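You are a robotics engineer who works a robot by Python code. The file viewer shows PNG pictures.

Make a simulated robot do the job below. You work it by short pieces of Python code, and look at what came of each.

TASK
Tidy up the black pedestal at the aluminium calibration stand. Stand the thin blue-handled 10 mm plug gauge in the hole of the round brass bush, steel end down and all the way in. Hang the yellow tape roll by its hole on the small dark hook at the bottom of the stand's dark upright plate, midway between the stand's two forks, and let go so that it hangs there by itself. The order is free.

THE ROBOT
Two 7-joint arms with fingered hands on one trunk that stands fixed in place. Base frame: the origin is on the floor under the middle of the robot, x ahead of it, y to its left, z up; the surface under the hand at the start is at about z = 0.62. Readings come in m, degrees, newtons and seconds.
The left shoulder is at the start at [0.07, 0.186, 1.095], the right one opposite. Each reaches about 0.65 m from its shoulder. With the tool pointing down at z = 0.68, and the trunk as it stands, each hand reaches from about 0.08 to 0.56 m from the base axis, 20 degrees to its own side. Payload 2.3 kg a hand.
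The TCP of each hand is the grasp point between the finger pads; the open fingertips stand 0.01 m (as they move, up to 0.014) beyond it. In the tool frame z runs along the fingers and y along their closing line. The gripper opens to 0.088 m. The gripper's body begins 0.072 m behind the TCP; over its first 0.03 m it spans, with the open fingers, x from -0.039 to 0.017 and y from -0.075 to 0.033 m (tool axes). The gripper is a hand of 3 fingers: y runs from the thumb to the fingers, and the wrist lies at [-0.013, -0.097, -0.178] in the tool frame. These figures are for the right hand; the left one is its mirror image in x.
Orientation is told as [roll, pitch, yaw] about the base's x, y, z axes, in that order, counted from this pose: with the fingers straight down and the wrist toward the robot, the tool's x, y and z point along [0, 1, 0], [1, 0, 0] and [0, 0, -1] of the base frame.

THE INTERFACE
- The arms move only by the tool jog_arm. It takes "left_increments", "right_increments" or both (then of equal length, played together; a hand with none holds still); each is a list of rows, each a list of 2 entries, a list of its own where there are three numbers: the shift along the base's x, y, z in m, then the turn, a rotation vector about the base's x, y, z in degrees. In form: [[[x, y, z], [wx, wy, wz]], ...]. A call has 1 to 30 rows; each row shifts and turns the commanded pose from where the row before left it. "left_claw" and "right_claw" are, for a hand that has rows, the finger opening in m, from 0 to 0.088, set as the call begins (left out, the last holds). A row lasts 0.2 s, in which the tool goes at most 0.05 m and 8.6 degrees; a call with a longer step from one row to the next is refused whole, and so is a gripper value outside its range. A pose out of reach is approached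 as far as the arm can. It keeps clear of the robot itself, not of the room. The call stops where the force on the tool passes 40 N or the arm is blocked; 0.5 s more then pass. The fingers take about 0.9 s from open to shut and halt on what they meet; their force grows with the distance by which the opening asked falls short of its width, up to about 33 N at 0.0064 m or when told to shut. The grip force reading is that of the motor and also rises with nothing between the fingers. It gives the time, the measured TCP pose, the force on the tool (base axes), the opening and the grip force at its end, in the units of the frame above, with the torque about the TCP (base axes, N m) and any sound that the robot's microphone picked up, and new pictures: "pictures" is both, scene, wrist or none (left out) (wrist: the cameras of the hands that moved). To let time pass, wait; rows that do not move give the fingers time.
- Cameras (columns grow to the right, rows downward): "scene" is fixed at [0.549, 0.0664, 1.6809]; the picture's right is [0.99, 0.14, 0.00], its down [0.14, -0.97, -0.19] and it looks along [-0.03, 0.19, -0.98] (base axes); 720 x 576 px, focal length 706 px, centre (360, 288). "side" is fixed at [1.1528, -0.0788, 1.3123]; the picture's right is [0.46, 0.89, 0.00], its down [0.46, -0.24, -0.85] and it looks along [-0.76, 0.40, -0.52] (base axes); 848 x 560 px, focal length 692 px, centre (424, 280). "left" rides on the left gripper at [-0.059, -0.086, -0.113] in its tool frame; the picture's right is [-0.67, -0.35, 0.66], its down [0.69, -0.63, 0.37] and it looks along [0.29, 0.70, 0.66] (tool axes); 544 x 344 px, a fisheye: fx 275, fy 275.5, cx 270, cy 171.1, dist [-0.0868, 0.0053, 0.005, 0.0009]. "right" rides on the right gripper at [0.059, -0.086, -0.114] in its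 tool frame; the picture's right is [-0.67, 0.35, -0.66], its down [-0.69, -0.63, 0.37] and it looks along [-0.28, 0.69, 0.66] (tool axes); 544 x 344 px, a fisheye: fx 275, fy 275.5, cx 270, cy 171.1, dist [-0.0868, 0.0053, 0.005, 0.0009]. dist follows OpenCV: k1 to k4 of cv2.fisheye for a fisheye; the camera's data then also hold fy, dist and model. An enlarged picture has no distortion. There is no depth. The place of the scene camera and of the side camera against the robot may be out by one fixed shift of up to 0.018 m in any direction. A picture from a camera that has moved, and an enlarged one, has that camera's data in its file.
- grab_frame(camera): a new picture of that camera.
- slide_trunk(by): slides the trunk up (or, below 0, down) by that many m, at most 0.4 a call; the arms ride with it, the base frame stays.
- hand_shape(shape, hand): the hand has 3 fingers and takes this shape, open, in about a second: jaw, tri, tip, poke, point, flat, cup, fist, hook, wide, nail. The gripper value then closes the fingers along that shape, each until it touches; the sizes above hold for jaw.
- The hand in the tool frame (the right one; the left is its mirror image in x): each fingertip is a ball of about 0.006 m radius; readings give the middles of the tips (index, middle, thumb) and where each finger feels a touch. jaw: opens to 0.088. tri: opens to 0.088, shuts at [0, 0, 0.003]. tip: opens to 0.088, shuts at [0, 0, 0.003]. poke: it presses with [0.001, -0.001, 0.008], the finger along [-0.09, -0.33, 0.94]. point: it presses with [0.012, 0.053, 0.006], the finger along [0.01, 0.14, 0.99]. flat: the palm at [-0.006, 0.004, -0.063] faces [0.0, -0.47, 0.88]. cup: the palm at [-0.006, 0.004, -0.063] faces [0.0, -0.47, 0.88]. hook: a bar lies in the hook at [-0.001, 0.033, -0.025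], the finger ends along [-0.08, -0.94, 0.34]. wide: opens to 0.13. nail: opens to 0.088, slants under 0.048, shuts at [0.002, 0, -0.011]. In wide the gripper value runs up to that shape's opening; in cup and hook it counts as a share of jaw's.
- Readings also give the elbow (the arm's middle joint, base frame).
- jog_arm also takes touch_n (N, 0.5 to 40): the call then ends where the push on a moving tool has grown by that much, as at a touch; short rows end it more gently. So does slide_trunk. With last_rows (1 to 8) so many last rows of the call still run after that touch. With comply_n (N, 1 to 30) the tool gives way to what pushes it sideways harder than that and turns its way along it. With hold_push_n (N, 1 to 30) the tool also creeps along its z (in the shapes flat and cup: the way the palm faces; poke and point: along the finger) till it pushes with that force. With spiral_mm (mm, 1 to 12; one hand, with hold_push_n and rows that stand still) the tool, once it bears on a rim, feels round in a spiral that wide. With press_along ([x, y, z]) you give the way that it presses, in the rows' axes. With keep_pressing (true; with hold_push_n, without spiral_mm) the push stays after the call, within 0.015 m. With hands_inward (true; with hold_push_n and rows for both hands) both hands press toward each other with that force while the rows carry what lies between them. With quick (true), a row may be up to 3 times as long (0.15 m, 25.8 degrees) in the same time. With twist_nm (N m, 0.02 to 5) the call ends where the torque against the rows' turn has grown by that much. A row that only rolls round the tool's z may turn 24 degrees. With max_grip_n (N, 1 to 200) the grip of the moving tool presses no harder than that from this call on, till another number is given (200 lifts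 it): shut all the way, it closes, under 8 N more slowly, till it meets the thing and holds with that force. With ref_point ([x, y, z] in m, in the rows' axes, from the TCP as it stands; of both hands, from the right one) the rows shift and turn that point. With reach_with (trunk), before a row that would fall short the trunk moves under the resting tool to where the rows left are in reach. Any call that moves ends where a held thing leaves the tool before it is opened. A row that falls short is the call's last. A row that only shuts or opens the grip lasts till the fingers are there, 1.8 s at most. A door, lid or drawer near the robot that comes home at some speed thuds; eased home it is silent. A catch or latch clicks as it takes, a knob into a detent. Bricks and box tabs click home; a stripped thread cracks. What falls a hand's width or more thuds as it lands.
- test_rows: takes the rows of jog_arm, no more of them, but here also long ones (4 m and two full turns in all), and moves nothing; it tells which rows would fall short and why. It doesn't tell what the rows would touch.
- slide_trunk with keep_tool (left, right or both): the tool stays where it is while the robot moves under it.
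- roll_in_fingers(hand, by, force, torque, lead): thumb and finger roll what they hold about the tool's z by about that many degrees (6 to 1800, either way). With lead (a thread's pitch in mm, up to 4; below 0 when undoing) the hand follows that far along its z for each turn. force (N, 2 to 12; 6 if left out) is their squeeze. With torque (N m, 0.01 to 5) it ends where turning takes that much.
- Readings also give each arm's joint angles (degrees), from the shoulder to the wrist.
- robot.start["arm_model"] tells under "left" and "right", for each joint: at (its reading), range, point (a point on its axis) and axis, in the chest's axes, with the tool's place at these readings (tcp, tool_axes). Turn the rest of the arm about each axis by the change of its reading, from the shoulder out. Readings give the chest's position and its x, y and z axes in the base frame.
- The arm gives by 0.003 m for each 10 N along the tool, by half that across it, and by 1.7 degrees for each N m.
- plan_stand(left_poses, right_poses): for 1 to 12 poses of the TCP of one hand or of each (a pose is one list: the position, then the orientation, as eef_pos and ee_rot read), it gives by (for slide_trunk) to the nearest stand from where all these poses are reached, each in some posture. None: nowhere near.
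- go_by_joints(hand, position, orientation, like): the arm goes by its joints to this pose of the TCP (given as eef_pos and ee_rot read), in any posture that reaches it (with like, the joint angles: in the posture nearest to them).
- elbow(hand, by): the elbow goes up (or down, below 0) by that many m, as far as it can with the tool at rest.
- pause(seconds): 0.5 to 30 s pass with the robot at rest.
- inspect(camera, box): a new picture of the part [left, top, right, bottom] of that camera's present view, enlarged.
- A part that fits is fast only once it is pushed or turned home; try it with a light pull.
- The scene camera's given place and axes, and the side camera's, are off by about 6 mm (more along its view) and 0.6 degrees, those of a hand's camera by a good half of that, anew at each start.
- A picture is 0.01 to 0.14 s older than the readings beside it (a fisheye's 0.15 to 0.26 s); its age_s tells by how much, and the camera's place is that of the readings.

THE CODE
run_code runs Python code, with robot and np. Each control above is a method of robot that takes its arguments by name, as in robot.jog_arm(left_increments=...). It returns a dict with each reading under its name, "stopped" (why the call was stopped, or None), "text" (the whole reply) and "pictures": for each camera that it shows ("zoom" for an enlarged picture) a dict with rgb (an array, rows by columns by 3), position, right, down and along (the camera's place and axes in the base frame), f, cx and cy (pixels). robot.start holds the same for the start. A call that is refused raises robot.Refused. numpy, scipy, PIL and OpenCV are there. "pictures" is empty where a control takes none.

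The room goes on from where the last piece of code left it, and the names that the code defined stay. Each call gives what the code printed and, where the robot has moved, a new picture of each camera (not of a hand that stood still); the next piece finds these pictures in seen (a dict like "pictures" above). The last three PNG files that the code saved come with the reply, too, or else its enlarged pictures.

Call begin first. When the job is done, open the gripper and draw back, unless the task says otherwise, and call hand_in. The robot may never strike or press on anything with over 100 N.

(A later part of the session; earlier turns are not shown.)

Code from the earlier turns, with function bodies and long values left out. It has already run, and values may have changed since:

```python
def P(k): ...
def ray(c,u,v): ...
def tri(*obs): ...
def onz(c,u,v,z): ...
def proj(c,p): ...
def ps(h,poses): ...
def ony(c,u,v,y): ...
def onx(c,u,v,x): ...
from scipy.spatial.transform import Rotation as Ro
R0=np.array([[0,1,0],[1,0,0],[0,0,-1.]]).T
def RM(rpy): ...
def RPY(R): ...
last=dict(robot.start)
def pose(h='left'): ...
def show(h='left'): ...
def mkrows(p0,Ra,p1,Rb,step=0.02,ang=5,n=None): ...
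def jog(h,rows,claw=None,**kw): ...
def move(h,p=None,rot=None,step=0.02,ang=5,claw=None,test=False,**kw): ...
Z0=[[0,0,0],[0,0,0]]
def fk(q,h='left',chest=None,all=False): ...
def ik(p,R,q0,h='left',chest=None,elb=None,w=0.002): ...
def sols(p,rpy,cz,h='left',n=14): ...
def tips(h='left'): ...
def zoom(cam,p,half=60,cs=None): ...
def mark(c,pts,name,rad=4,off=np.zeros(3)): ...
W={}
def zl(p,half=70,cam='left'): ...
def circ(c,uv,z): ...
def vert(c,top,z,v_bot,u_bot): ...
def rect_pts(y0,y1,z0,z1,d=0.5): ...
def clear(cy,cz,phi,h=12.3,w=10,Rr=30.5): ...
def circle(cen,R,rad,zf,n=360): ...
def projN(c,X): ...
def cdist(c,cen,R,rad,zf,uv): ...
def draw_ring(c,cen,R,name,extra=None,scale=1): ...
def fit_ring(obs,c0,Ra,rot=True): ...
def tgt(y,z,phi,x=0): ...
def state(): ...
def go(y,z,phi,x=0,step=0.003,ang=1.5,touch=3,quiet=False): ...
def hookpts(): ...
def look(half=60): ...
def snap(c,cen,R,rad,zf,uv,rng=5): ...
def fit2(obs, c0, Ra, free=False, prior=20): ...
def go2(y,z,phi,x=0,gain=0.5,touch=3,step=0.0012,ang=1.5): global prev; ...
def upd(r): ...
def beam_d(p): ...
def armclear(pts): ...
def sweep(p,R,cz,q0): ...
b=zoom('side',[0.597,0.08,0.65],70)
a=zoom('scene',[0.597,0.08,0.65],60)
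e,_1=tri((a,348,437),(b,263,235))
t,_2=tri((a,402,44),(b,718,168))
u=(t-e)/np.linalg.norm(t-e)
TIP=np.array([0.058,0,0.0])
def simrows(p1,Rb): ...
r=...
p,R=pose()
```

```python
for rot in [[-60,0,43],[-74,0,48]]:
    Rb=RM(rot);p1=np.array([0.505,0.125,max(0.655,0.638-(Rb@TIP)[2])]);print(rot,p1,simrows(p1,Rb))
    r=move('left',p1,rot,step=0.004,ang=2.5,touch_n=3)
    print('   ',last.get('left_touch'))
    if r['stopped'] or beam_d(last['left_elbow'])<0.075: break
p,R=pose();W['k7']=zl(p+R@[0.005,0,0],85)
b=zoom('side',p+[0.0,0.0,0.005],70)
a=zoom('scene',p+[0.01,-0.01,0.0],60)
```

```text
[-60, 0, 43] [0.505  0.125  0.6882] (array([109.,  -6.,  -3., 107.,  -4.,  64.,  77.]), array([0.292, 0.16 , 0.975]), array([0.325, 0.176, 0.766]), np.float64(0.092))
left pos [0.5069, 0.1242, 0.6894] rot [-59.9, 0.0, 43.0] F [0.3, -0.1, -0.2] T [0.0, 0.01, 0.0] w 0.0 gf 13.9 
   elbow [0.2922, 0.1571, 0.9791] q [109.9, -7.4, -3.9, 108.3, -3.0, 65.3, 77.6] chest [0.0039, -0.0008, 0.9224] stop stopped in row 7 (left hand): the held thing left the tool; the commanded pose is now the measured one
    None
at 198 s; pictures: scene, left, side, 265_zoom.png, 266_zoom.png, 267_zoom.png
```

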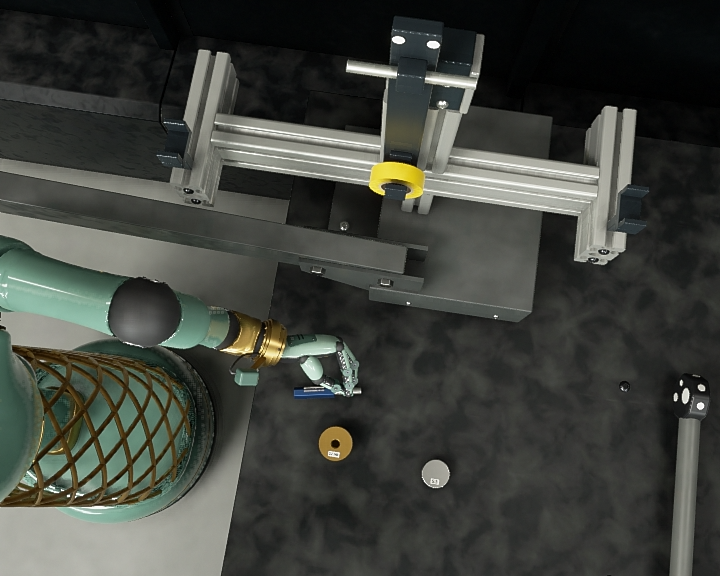

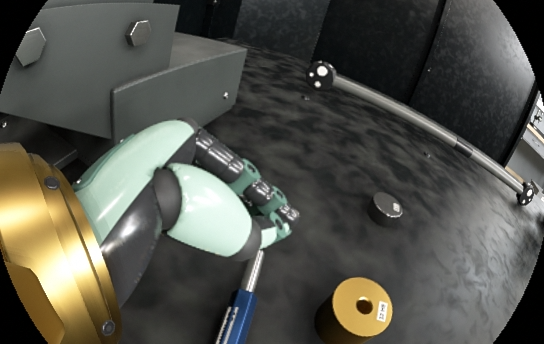

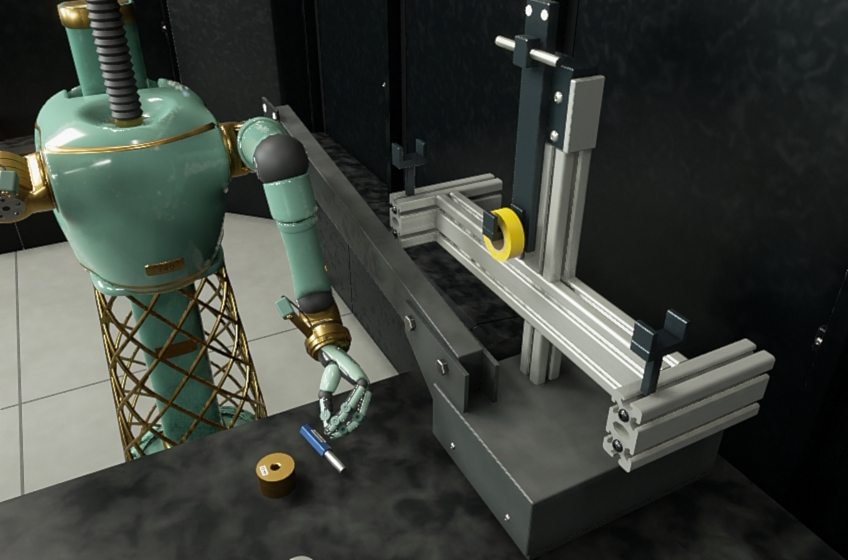

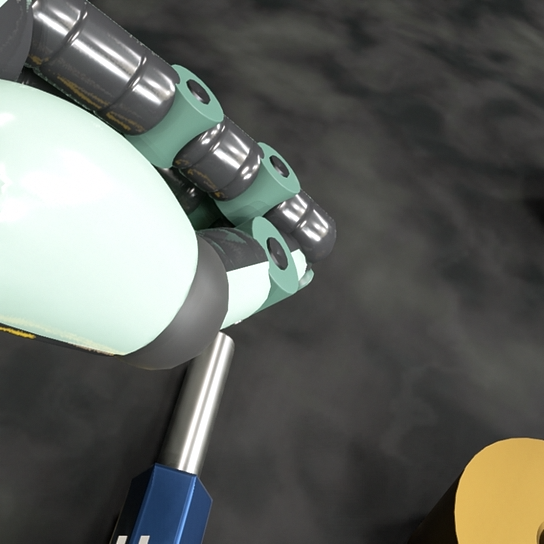

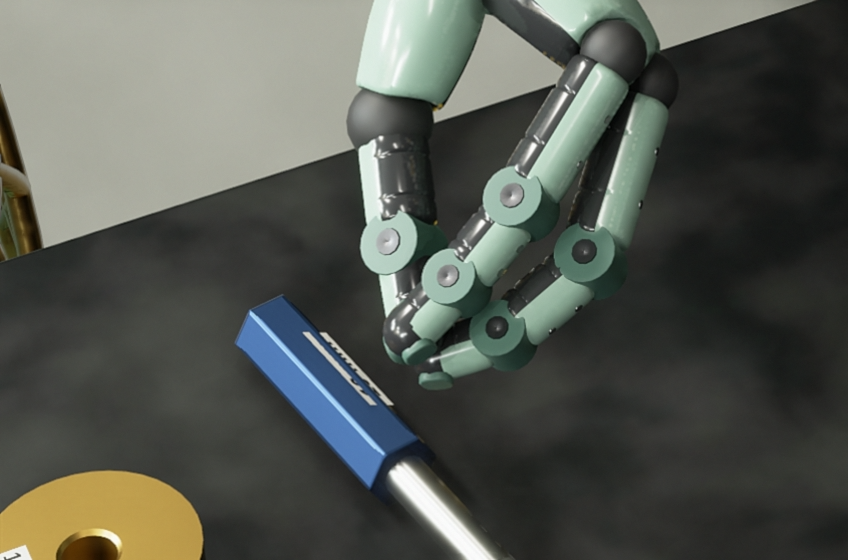

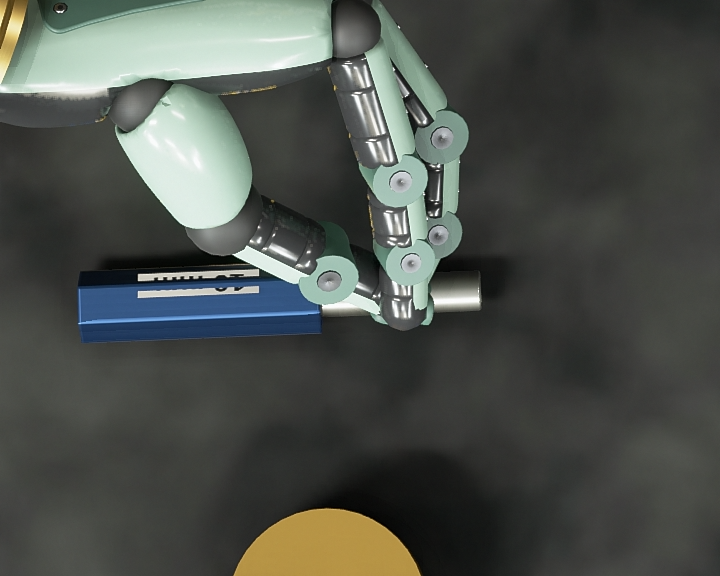

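```python
print(r['text'].splitlines()[-3:], [l for l in r['text'].splitlines() if 'sound' in l or 'thud' in l])
r=move('left',[0.49,0.14,0.73],[-40,0,30],step=0.008,ang=3)
r=move('left',[0.46,0.15,0.735],[0,0,0],step=0.008,ang=4,claw=0.032)
W['m']=zl([0.47,0.118,0.627],70)
W['m2']=zl([0.498,0.047,0.651],70)
b=zoom('side',[0.50,0.085,0.64],70)
```

```text
['chest position: [0.0039, -0.0008, 0.9224]', 'chest axes: [[1.0, 0.0, -0.0045], [0.0, 1.0, 0.0013], [0.0045, -0.0013, 1.0]]', 'stopped in row 7 (left hand): the held thing left the tool; the commanded pose is now the measured one'] []
left pos [0.5063, 0.1243, 0.6906] rot [-59.4, 0.3, 42.8] F [0.1, 0.0, -0.7] T [0.01, 0.0, 0.01] w 0.0 gf 13.7 
   elbow [0.2902, 0.1565, 0.9797] q [110.5, -7.4, -3.8, 108.5, -3.3, 64.4, 77.5] chest [0.0041, -0.0009, 0.9224] stop stopped in row 2 (left hand): the held thing left the tool; the commanded pose is now the measured one
left pos [0.4602, 0.1529, 0.7358] rot [0.0, -0.3, -0.3] F [0.0, -0.4, 0.0] T [0.01, 0.0, 0.0] w 0.0312 gf 0.0 
   elbow [0.2306, 0.1402, 1.0811] q [140.2, -12.5, -5.0, 110.4, -45.1, 11.3, 55.4] chest [0.0042, -0.0025, 0.923] stop None
at 203 s; pictures: scene, left, side, 272_zoom.png, 274_zoom.png, 275_zoom.png
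```

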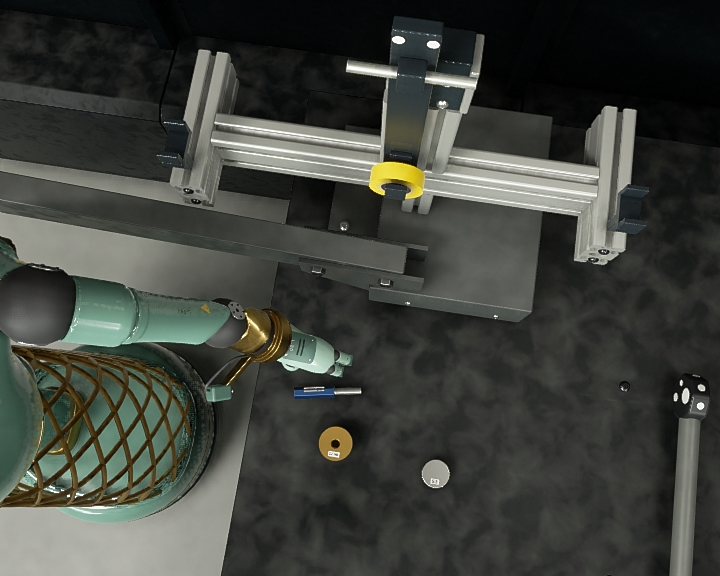

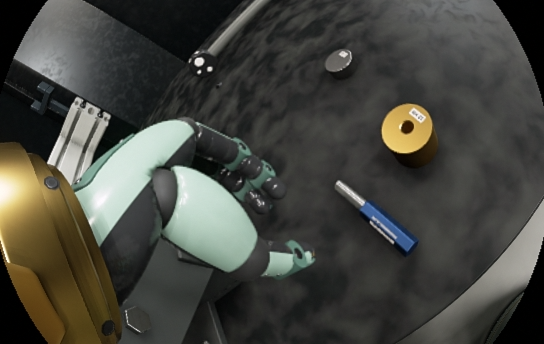

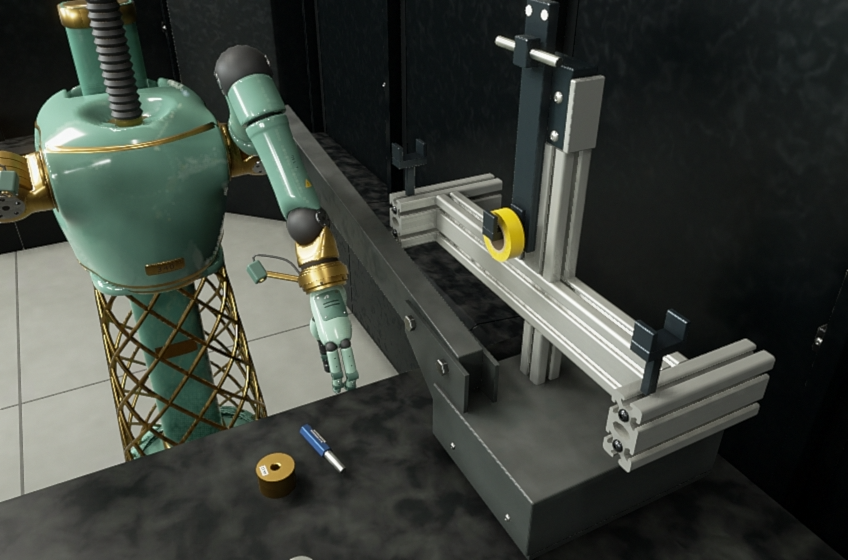

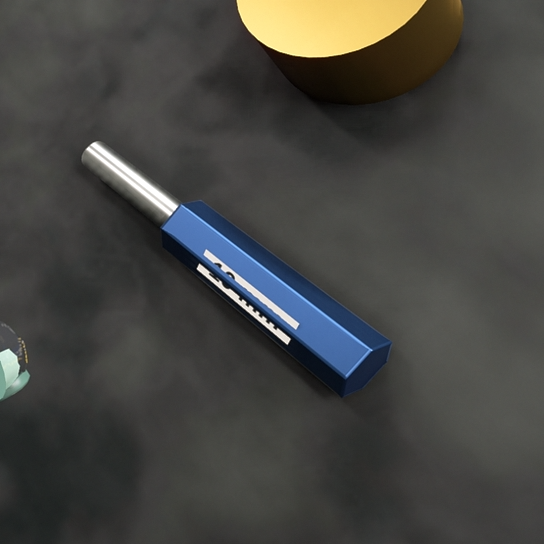

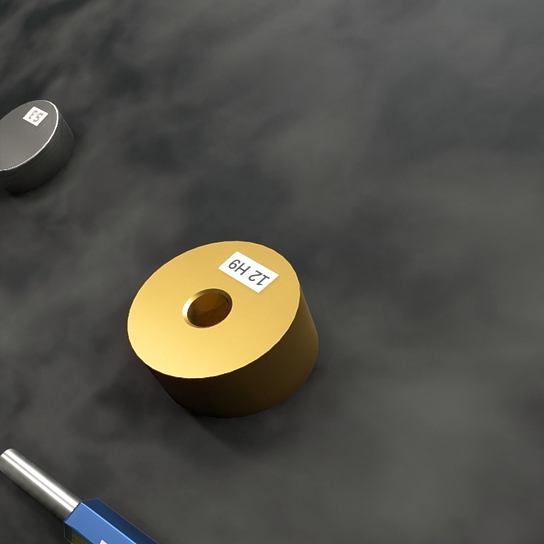

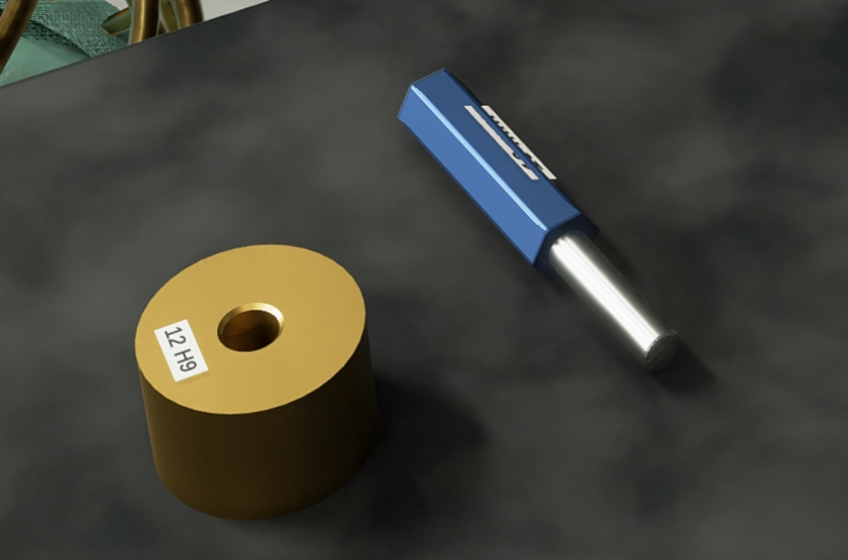

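```python
c=W['m'];A=[onz(c,*p,0.6345) for p in [(181,204),(163,227),(372,349),(346,378)]];print(np.array(A))
sh_=(A[0]+A[1])/2;en_=(A[2]+A[3])/2;tip_=onz(c,88,151,0.627);ax=(sh_-en_)/np.linalg.norm(sh_-en_);print(sh_,en_,tip_,np.degrees(np.arctan2(ax[1],ax[0])),np.linalg.norm(sh_-en_))
print('bush',onz(W['m2'],207.5,308,0.651),tri((W['a'],220.5,215.5),(W['b'],261,281.5),(W['c2'],210,317.5),(W['m2'],207.5,308)))
yaw=np.degrees(np.arctan2(ax[1],ax[0]))-90
def GRot(yaw,al,roll=0): return Ro.from_euler('z',yaw,degrees=True).as_matrix()@Ro.from_euler('y',al,degrees=True).as_matrix()@Ro.from_euler('x',roll,degrees=True).as_matrix()@R0
Rg=GRot(yaw,6);g=sh_-ax*0.016;g[2]=0.63
print(RPY(Rg),g,'thumb',Rg@[0,-0.013,0.003],'wrist',g+Rg@[0.013,-0.097,-0.178],'knuckle',g+Rg@[0.01,0.045,-0.025])
move('left',[g[0],g[1],0.70],Rg,test=True);move('left',g,Rg,test=True)
print(simrows(g,Rg))
sweep(g,Rg,0.922,[110,-10,0,90,-60,50,130])
```

```text
[[0.4843 0.1183 0.6345]
 [0.4825 0.1265 0.6345]
 [0.4256 0.1068 0.6345]
 [0.4238 0.1157 0.6345]]
[0.4834 0.1224 0.6345] [0.4247 0.1112 0.6345] [0.5249 0.1311 0.627 ] 10.772334173108895 0.05977773068715718
bush [0.4976 0.0475 0.651 ] (array([0.4981, 0.0471, 0.6508]), [0.0011, 0.0003, 0.0009, 0.0005])
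[  0.       6.     -79.2277] [0.4677 0.1194 0.63  ] thumb [-0.0025  0.013  -0.0016] wrist [0.4659 0.1983 0.8172] knuckle [0.4864 0.0747 0.6502]
every row is in reach
left fingertips at the last pose, as now bent (base frame): [[0.467, 0.097, 0.693], [0.481, 0.099, 0.693], [0.464, 0.141, 0.698]]
every row is in reach
left fingertips at the last pose, as now bent (base frame): [[0.467, 0.097, 0.623], [0.481, 0.099, 0.623], [0.464, 0.141, 0.628]]
(array([ 100.,   -8.,  -22.,   56., -112.,   59.,   61.]), array([0.298, 0.158, 0.941]), array([0.466, 0.198, 0.817]), np.float64(0.07))
      [ 100.   -9.  -23.   57. -110.   59.   61.] [0.297 0.156 0.94 ] clr 0.071
      [ 102.    3.    2.   56. -141.   48.   71.] [0.298 0.196 0.948] clr 0.071
      [ 100.   11.   18.   56. -163.   44.   81.] [0.296 0.221 0.943] clr 0.070
      [ 100.   11.   18.   56. -163.   45.   81.] [0.296 0.221 0.942] clr 0.070
      [ 84. -22. -68.  54. -71.  82.  62.] [0.288 0.119 0.892] clr 0.069
      [ 84. -22. -68.  54. -71.  81.  62.] [0.288 0.119 0.892] clr 0.069
at 203 s; pictures: scene, side
```

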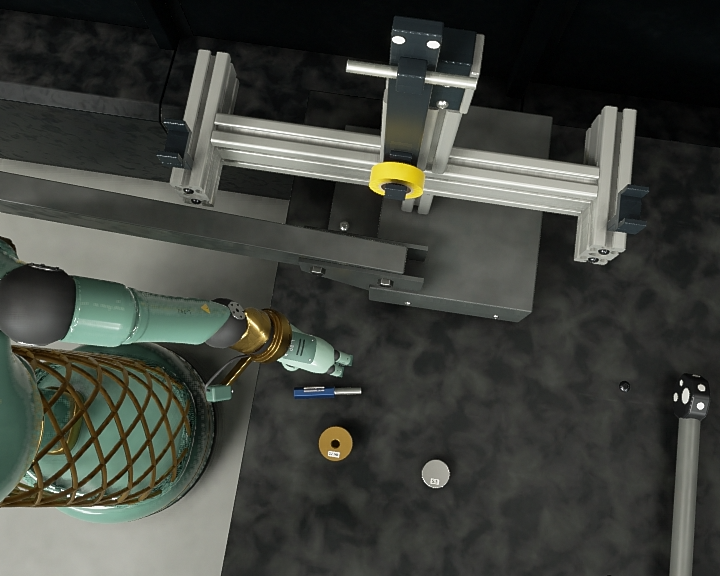

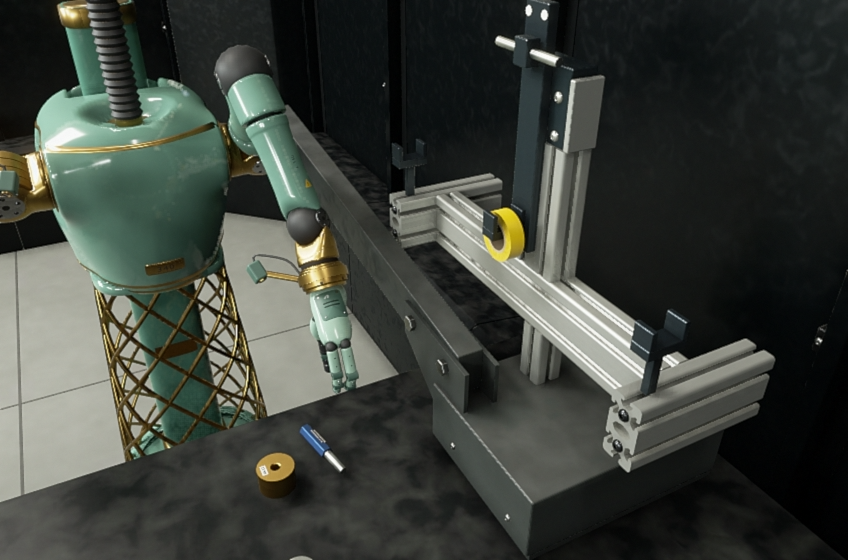

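```python
r=move('left',[g[0],g[1]+0.003,0.72],Rg,step=0.006,ang=4,claw=0.027)
r=move('left',[g[0],g[1]+0.001,0.66],Rg,step=0.005,touch_n=3)
print(last['left_fingertips'])
W['p']=zl(g+[0,0,0.01],85)
b=zoom('side',[0.50,0.095,0.66],70)
a=zoom('scene',[0.50,0.095,0.66],60)
```

```text
left pos [0.4678, 0.1345, 0.726] rot [1.2, 3.7, -50.0] F [0.7, -0.3, 0.8] T [-0.01, -0.03, 0.01] w 0.0272 gf 0.1 
   elbow [0.2482, 0.307, 0.9966] q [118.4, 35.6, 43.2, 89.6, -53.7, -30.8, -19.8] chest [0.004, 0.0003, 0.9213] stop stopped in row 14 (left hand): the arm was blocked (forearm on something outside); the commanded pose is now the measured one
left pos [0.4667, 0.131, 0.7205] rot [1.2, 3.9, -54.3] F [-0.3, -0.4, -0.9] T [0.01, 0.01, 0.0] w 0.0272 gf 0.1 
   elbow [0.2501, 0.3036, 0.9954] q [116.5, 34.3, 42.4, 86.9, -46.4, -30.7, -30.6] chest [0.0047, -0.0002, 0.9239] stop stopped in row 4 (left hand): the arm was blocked (forearm on something outside); the commanded pose is now the measured one
[[-0.0052, 0.0188, 0.003], [0.0093, 0.0189, 0.0032], [-0.0003, -0.0203, 0.0021]]
at 209 s; hardest press of base, trunk or arm so far: 41 N; pictures: scene, left, side, 283_zoom.png, 284_zoom.png, 285_zoom.png
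```

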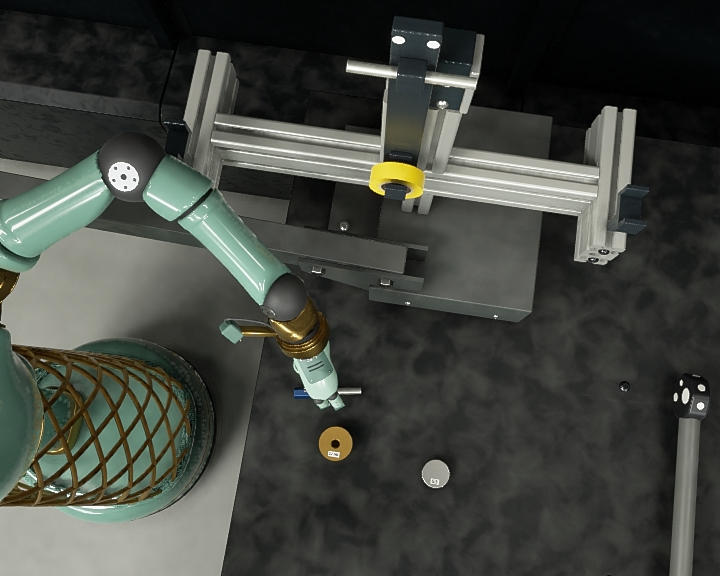

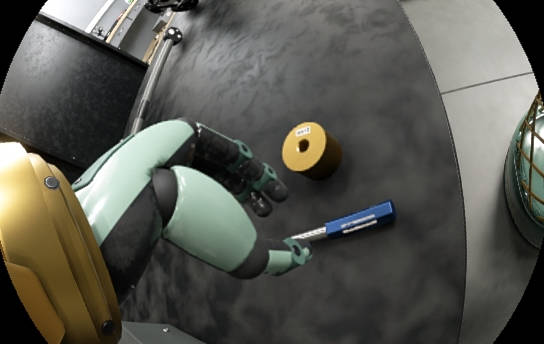

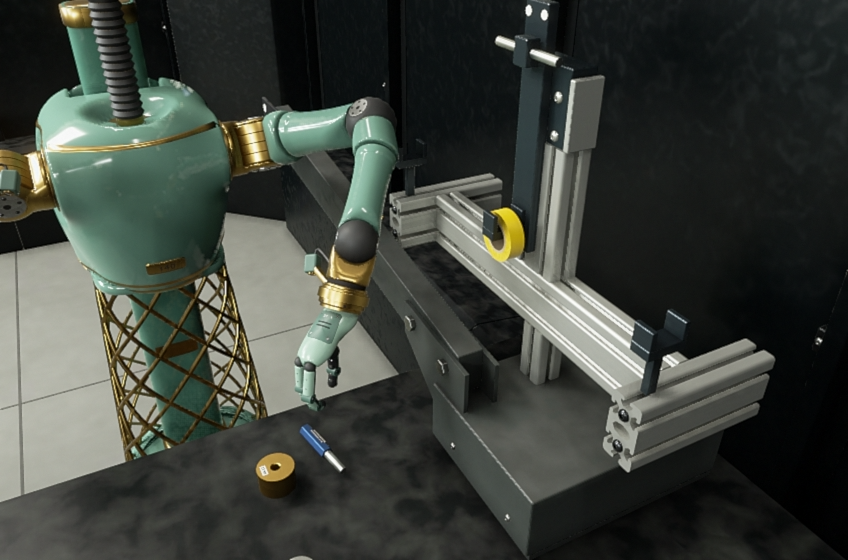

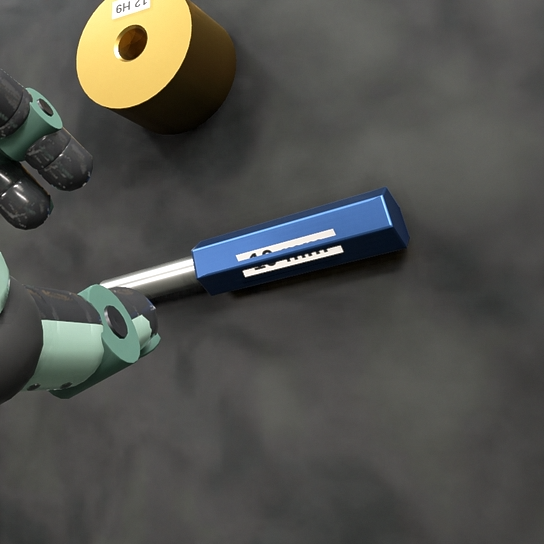

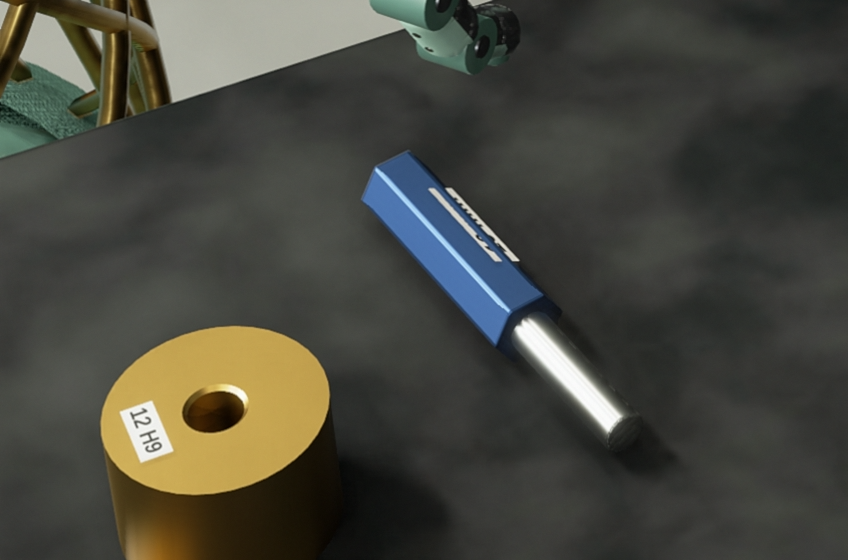

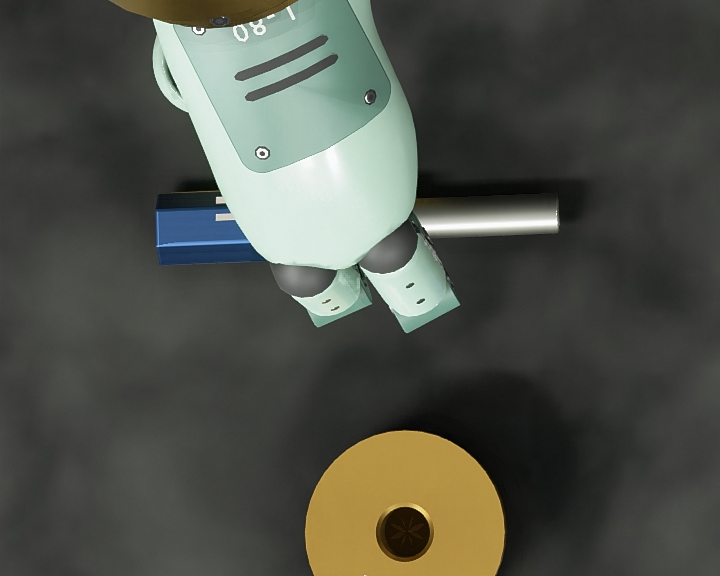

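```python
class Halt(Exception): pass
def smove(p,rot=None,step=0.005,ang=3,seg=4,touch=None,claw=None,ymax=0.225,quiet=True):
    # short segments, elbow checked after each; raises on any stop
    p0,Ra=pose();Rb=Ra if rot is None else (RM(rot) if np.ndim(rot)==1 else rot)
    rows=mkrows(p0,Ra,p,Rb,step,ang)
    for i in range(0,len(rows),seg):
        r=jog('left',rows[i:i+seg],claw,**({'touch_n':touch} if touch else {}))
        if r['stopped']: show();raise Halt(r['stopped'])
        if last['left_elbow'][1]>ymax: show();raise Halt('elbow out')
    show();return r
r=upd(robot.slide_trunk(by=0.04));show()
if not r['stopped']:
    r=upd(robot.elbow(hand='left',by=0.05));show()
a=zoom('scene',[0.30,0.34,0.95],60);b=zoom('side',[0.30,0.34,0.95],70)
```

```text
left pos [0.4669, 0.1312, 0.7602] rot [1.2, 3.9, -54.3] F [0.7, 0.6, -0.1] T [0.01, 0.0, 0.0] w 0.0272 gf 0.1 
   elbow [0.2545, 0.3047, 1.0347] q [116.5, 34.5, 42.5, 87.0, -46.6, -30.7, -30.5] chest [0.005, -0.0018, 0.9646] stop None
left pos [0.4667, 0.1306, 0.7603] rot [1.4, 3.8, -54.4] F [-0.2, 0.2, 0.9] T [0.01, -0.03, -0.01] w 0.0272 gf 0.0 
   elbow [0.2601, 0.2408, 1.0793] q [127.8, 14.8, 12.2, 87.2, 23.1, -25.3, -81.6] chest [0.0027, -0.0019, 0.9632] stop None
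at 211 s; hardest press of base, trunk or arm so far: 41 N; pictures: scene, right, left, side, 289_zoom.png, 290_zoom.png
```

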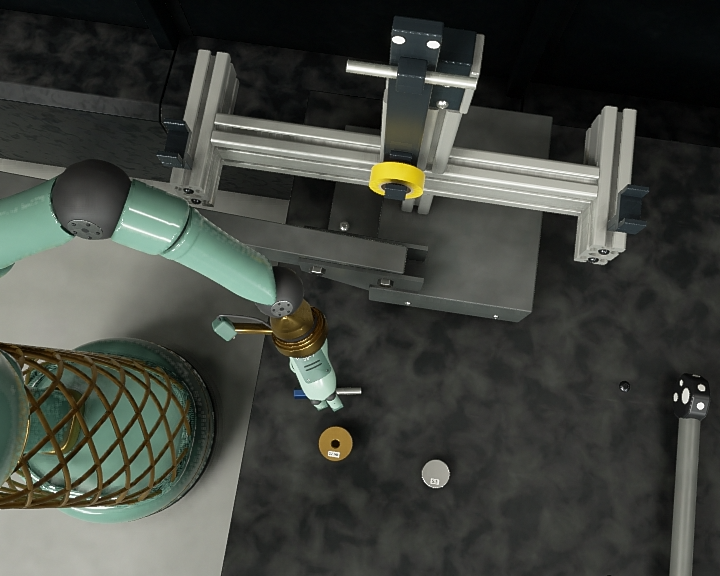

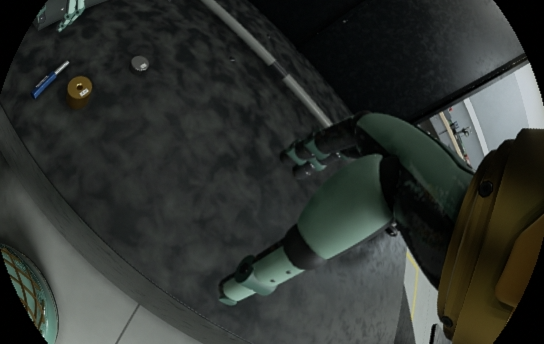

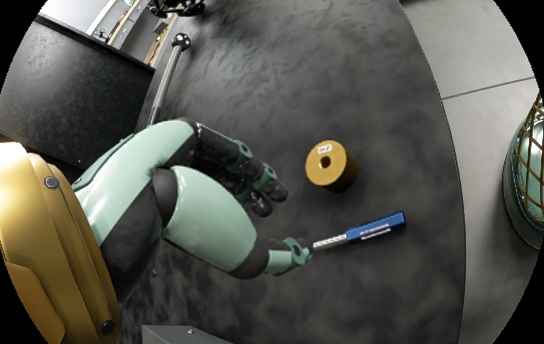

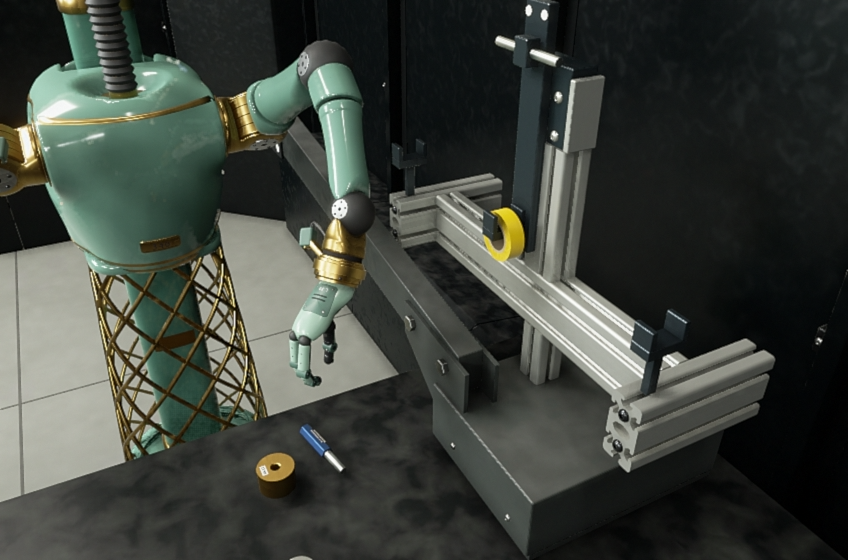

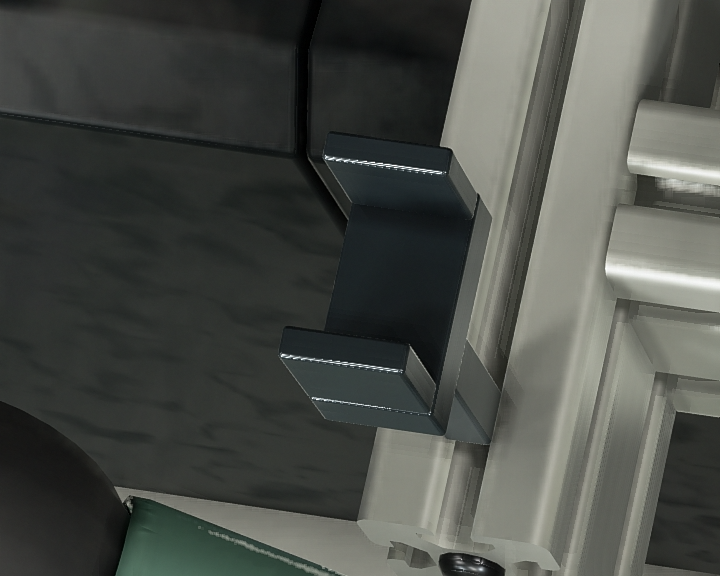

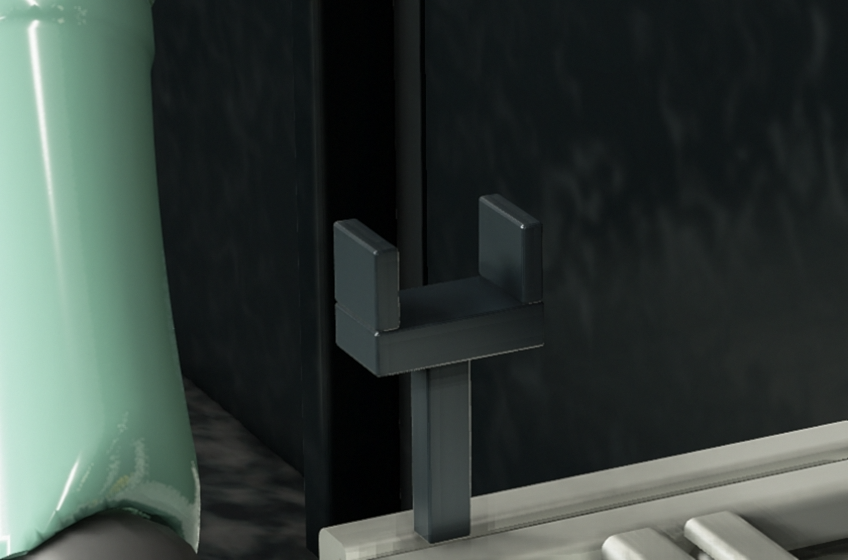

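```python
r=upd(robot.elbow(hand='left',by=0.03));show()
g1=sh_-ax*0.026;R1=GRot(-55,2)
r=smove([g1[0],g1[1],0.70],R1,claw=0.037,ymax=0.25)
r=smove([g1[0],g1[1],0.655],R1,step=0.004,touch=3,ymax=0.25)
W['p']=zl(g+[0,0,0.01],85)
a=zoom('scene',[0.50,0.095,0.66],60)
```

```text
left pos [0.4667, 0.1304, 0.7601] rot [1.3, 3.9, -54.3] F [0.0, -0.1, 0.5] T [-0.01, 0.02, 0.0] w 0.0272 gf 0.0 
   elbow [0.2623, 0.2136, 1.088] q [128.6, 8.0, 4.2, 87.1, 42.6, -29.2, -95.3] chest [0.0042, -0.001, 0.9638] stop None
left pos [0.4577, 0.117, 0.7019] rot [0.0, 2.0, -54.9] F [0.4, 0.1, -1.3] T [0.01, 0.03, 0.01] w 0.0357 gf 0.1 
   elbow [0.2791, 0.2341, 1.0468] q [117.7, 13.1, 11.8, 87.0, 46.2, -20.2, -105.6] chest [0.0057, -0.0003, 0.9618] stop None
left pos [0.458, 0.1181, 0.6548] rot [0.0, 2.0, -54.9] F [0.6, 0.1, -0.1] T [-0.02, 0.01, 0.0] w 0.0357 gf 0.2 
   elbow [0.2881, 0.2426, 1.0021] q [106.8, 15.7, 16.7, 81.1, 45.3, -16.4, -110.4] chest [0.0058, -0.0003, 0.9618] stop None
at 220 s; hardest press of base, trunk or arm so far: 41 N; pictures: scene, left, side, 301_zoom.png, 302_zoom.png
```

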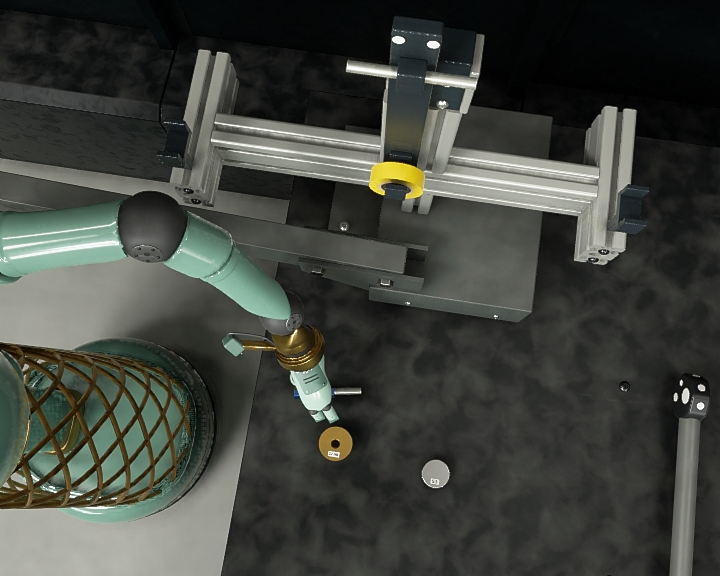

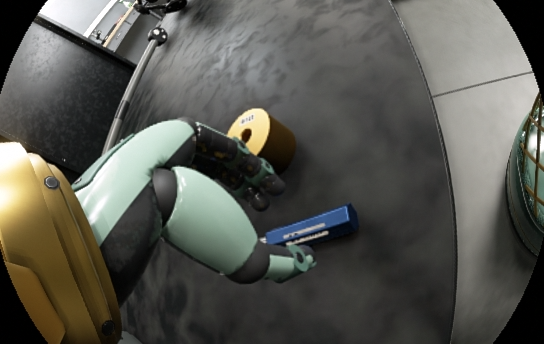

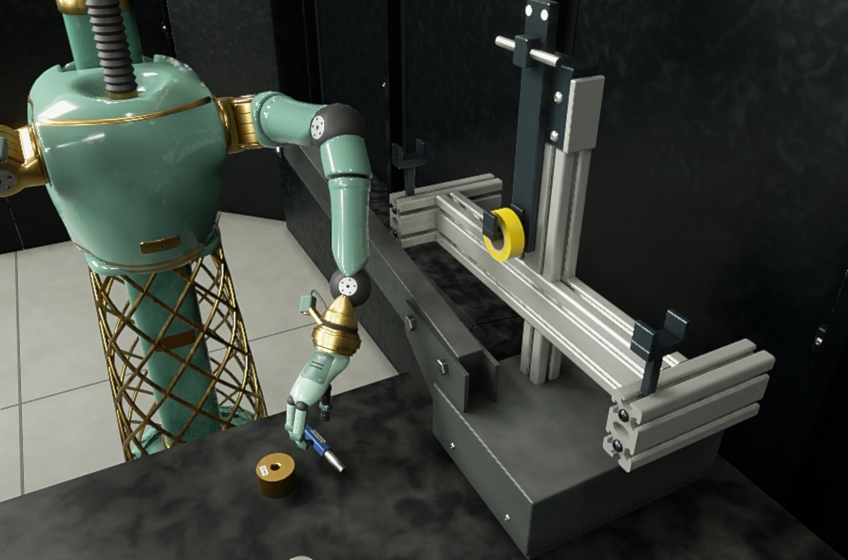

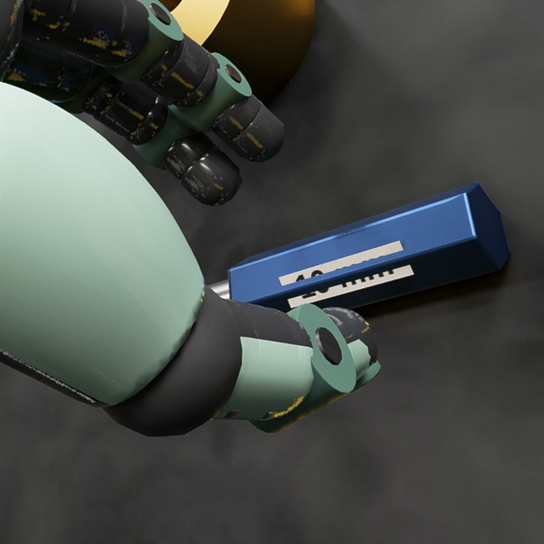

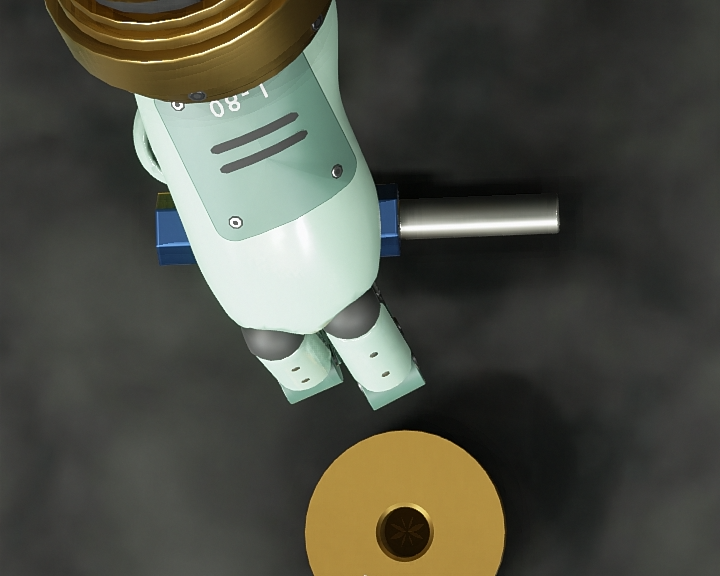

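```python
r=upd(robot.elbow(hand='left',by=0.02));show()
p,R=pose()
r=smove([p[0],p[1]+0.001,0.633],R1,step=0.002,touch=2,ymax=0.25)
r=jog('left',[Z0]*3,claw=0.0,max_grip_n=4);show();print(last['left_fingertips'],last.get('left_touch'))
W['p']=zl(g+[0,0,0.01],85)
```

```text
left pos [0.4579, 0.1182, 0.6546] rot [0.0, 2.0, -54.9] F [0.3, -0.6, -0.9] T [-0.01, 0.01, 0.01] w 0.0357 gf 0.0 
   elbow [0.2921, 0.2175, 1.0115] q [108.0, 8.9, 7.6, 80.9, 66.1, -22.7, -123.6] chest [0.0039, -0.002, 0.9635] stop None
left pos [0.4569, 0.1185, 0.6334] rot [-0.2, 2.1, -55.2] F [0.1, -0.4, -0.3] T [-0.02, -0.04, 0.01] w 0.0357 gf 0.0 
   elbow [0.2946, 0.2244, 0.9936] q [103.0, 9.7, 9.1, 77.0, 65.6, -22.4, -125.2] chest [0.0039, -0.0017, 0.9634] stop None
left pos [0.4568, 0.1186, 0.6338] rot [-0.2, 1.9, -55.2] F [0.1, -0.3, 1.0] T [-0.01, -0.01, 0.01] w 0.0141 gf 3.5 
   elbow [0.2946, 0.2244, 0.9936] q [103.0, 9.7, 9.0, 77.0, 65.6, -22.4, -125.2] chest [0.0036, -0.0016, 0.9634] stop None
[[-0.0051, 0.0085, 0.0042], [0.0091, 0.0148, 0.0033], [-0.0001, -0.0166, 0.0033]] [[-0.0038, 0.0056, 0.0064], [0.011, 0.0112, 0.0054], [-0.0012, -0.0115, 0.0049]]
at 226 s; hardest press of base, trunk or arm so far: 41 N; pictures: scene, left, side, 310_zoom.png
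```

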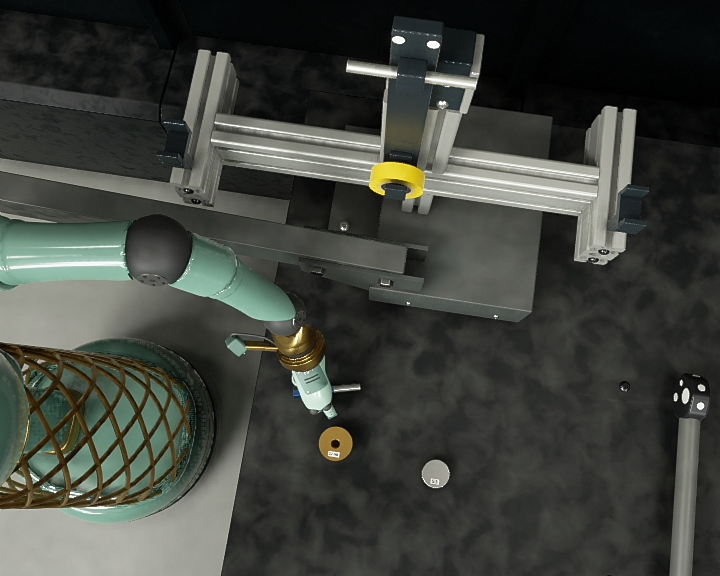

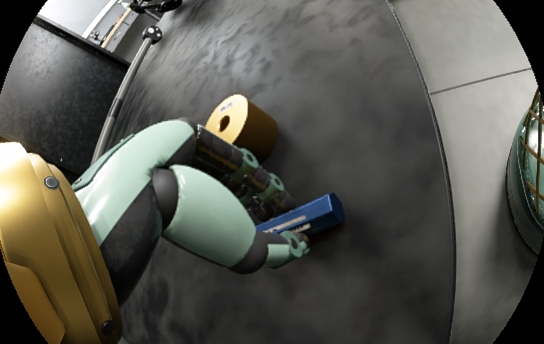

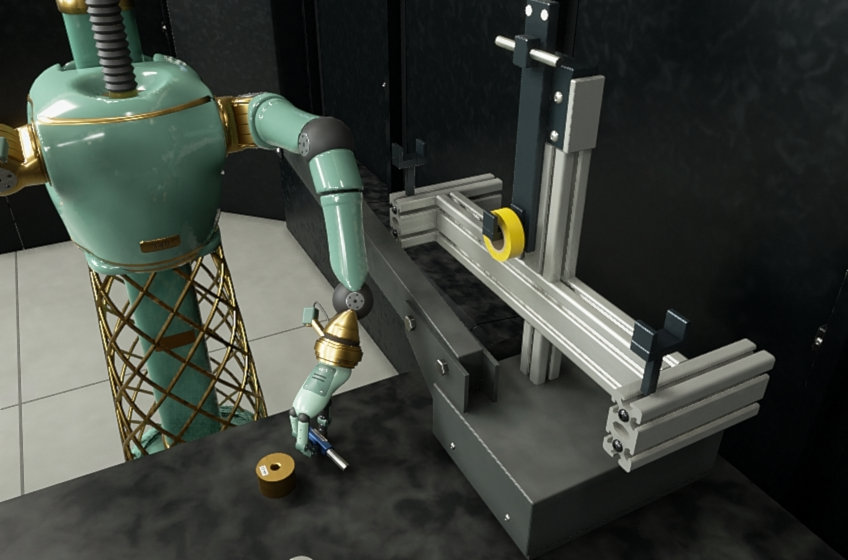

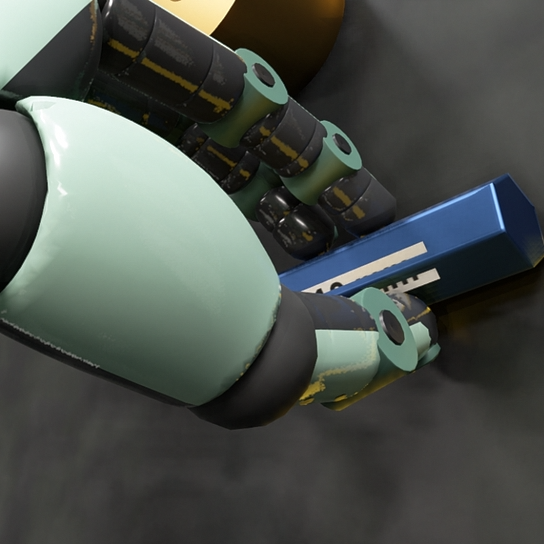

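```python
r=smove([0.462,0.135,0.6325],GRot(-30,2),step=0.003,ang=2.5,seg=3,ymax=0.25);print(last.get('left_touch'))
r=smove([0.475,0.14,0.6325],GRot(15,2),step=0.003,ang=2.5,seg=3,ymax=0.25);print(last.get('left_touch'))
```

```text
left pos [0.463, 0.1315, 0.6363] rot [0.0, 1.9, -37.2] F [0.6, -1.4, 2.9] T [-0.03, 0.0, -0.01] w 0.0139 gf 3.4 
   elbow [0.2764, 0.2861, 0.9676] q [97.3, 29.8, 37.1, 85.1, 70.6, 8.5, -139.1] chest [0.0052, -0.0039, 0.9629] stop stopped in row 3 (left hand): the arm was blocked; the commanded pose is now the measured one
Traceback (most recent call last):
  File "code52", line 2, in <module>
    r=smove([0.462,0.135,0.6325],GRot(-30,2),step=0.003,ang=2.5,seg=3,ymax=0.25);print(last.get('left_touch'))
  File "code49", line 9, in smove
    if r['stopped']: show();raise Halt(r['stopped'])
                            ^^^^^^^^^^^^^^^^^^^^^^^^
Halt: stopped in row 3 (left hand): the arm was blocked; the commanded pose is now the measured one
at 229 s; hardest press of base, trunk or arm so far: 42 N; pictures: scene, left, side
```

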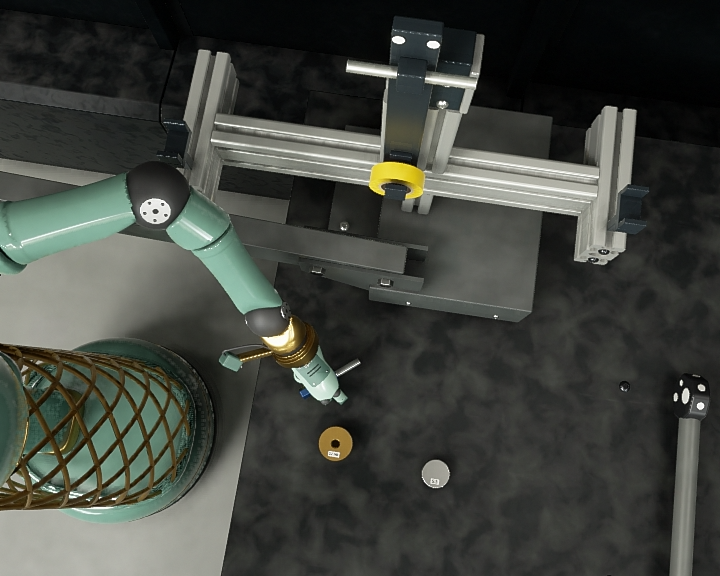

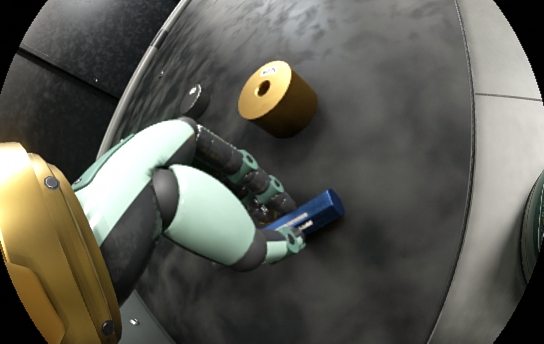

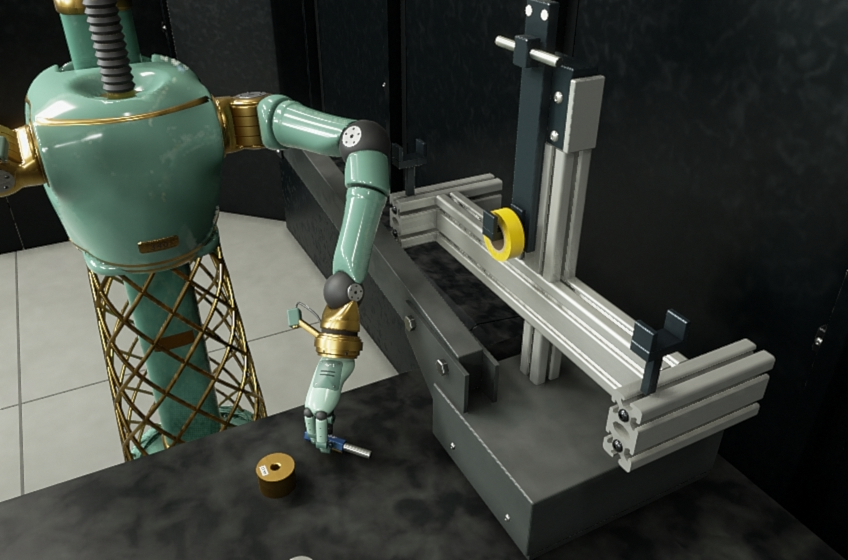

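```python
r=upd(robot.elbow(hand='left',by=0.04));show()
r=jog('left',[Z0],claw=0.035);show()
```

```text
left pos [0.4626, 0.1303, 0.6375] rot [0.4, 1.6, -37.1] F [0.6, 0.7, 2.6] T [0.06, 0.05, 0.04] w 0.0133 gf 4.1 
   elbow [0.2827, 0.2755, 0.9818] q [100.1, 25.7, 30.7, 85.8, 44.9, 5.2, -108.3] chest [0.0049, -0.0009, 0.9631] stop None
left pos [0.4629, 0.1307, 0.6354] rot [0.3, 1.6, -37.1] F [-0.2, 0.7, -0.2] T [0.01, 0.0, -0.01] w 0.0344 gf 0.0 
   elbow [0.2812, 0.274, 0.9768] q [99.9, 25.8, 30.9, 85.7, 45.1, 5.2, -108.6] chest [0.0052, -0.0009, 0.9631] stop None
at 231 s; hardest press of base, trunk or arm so far: 42 N; pictures: scene, left, side
```

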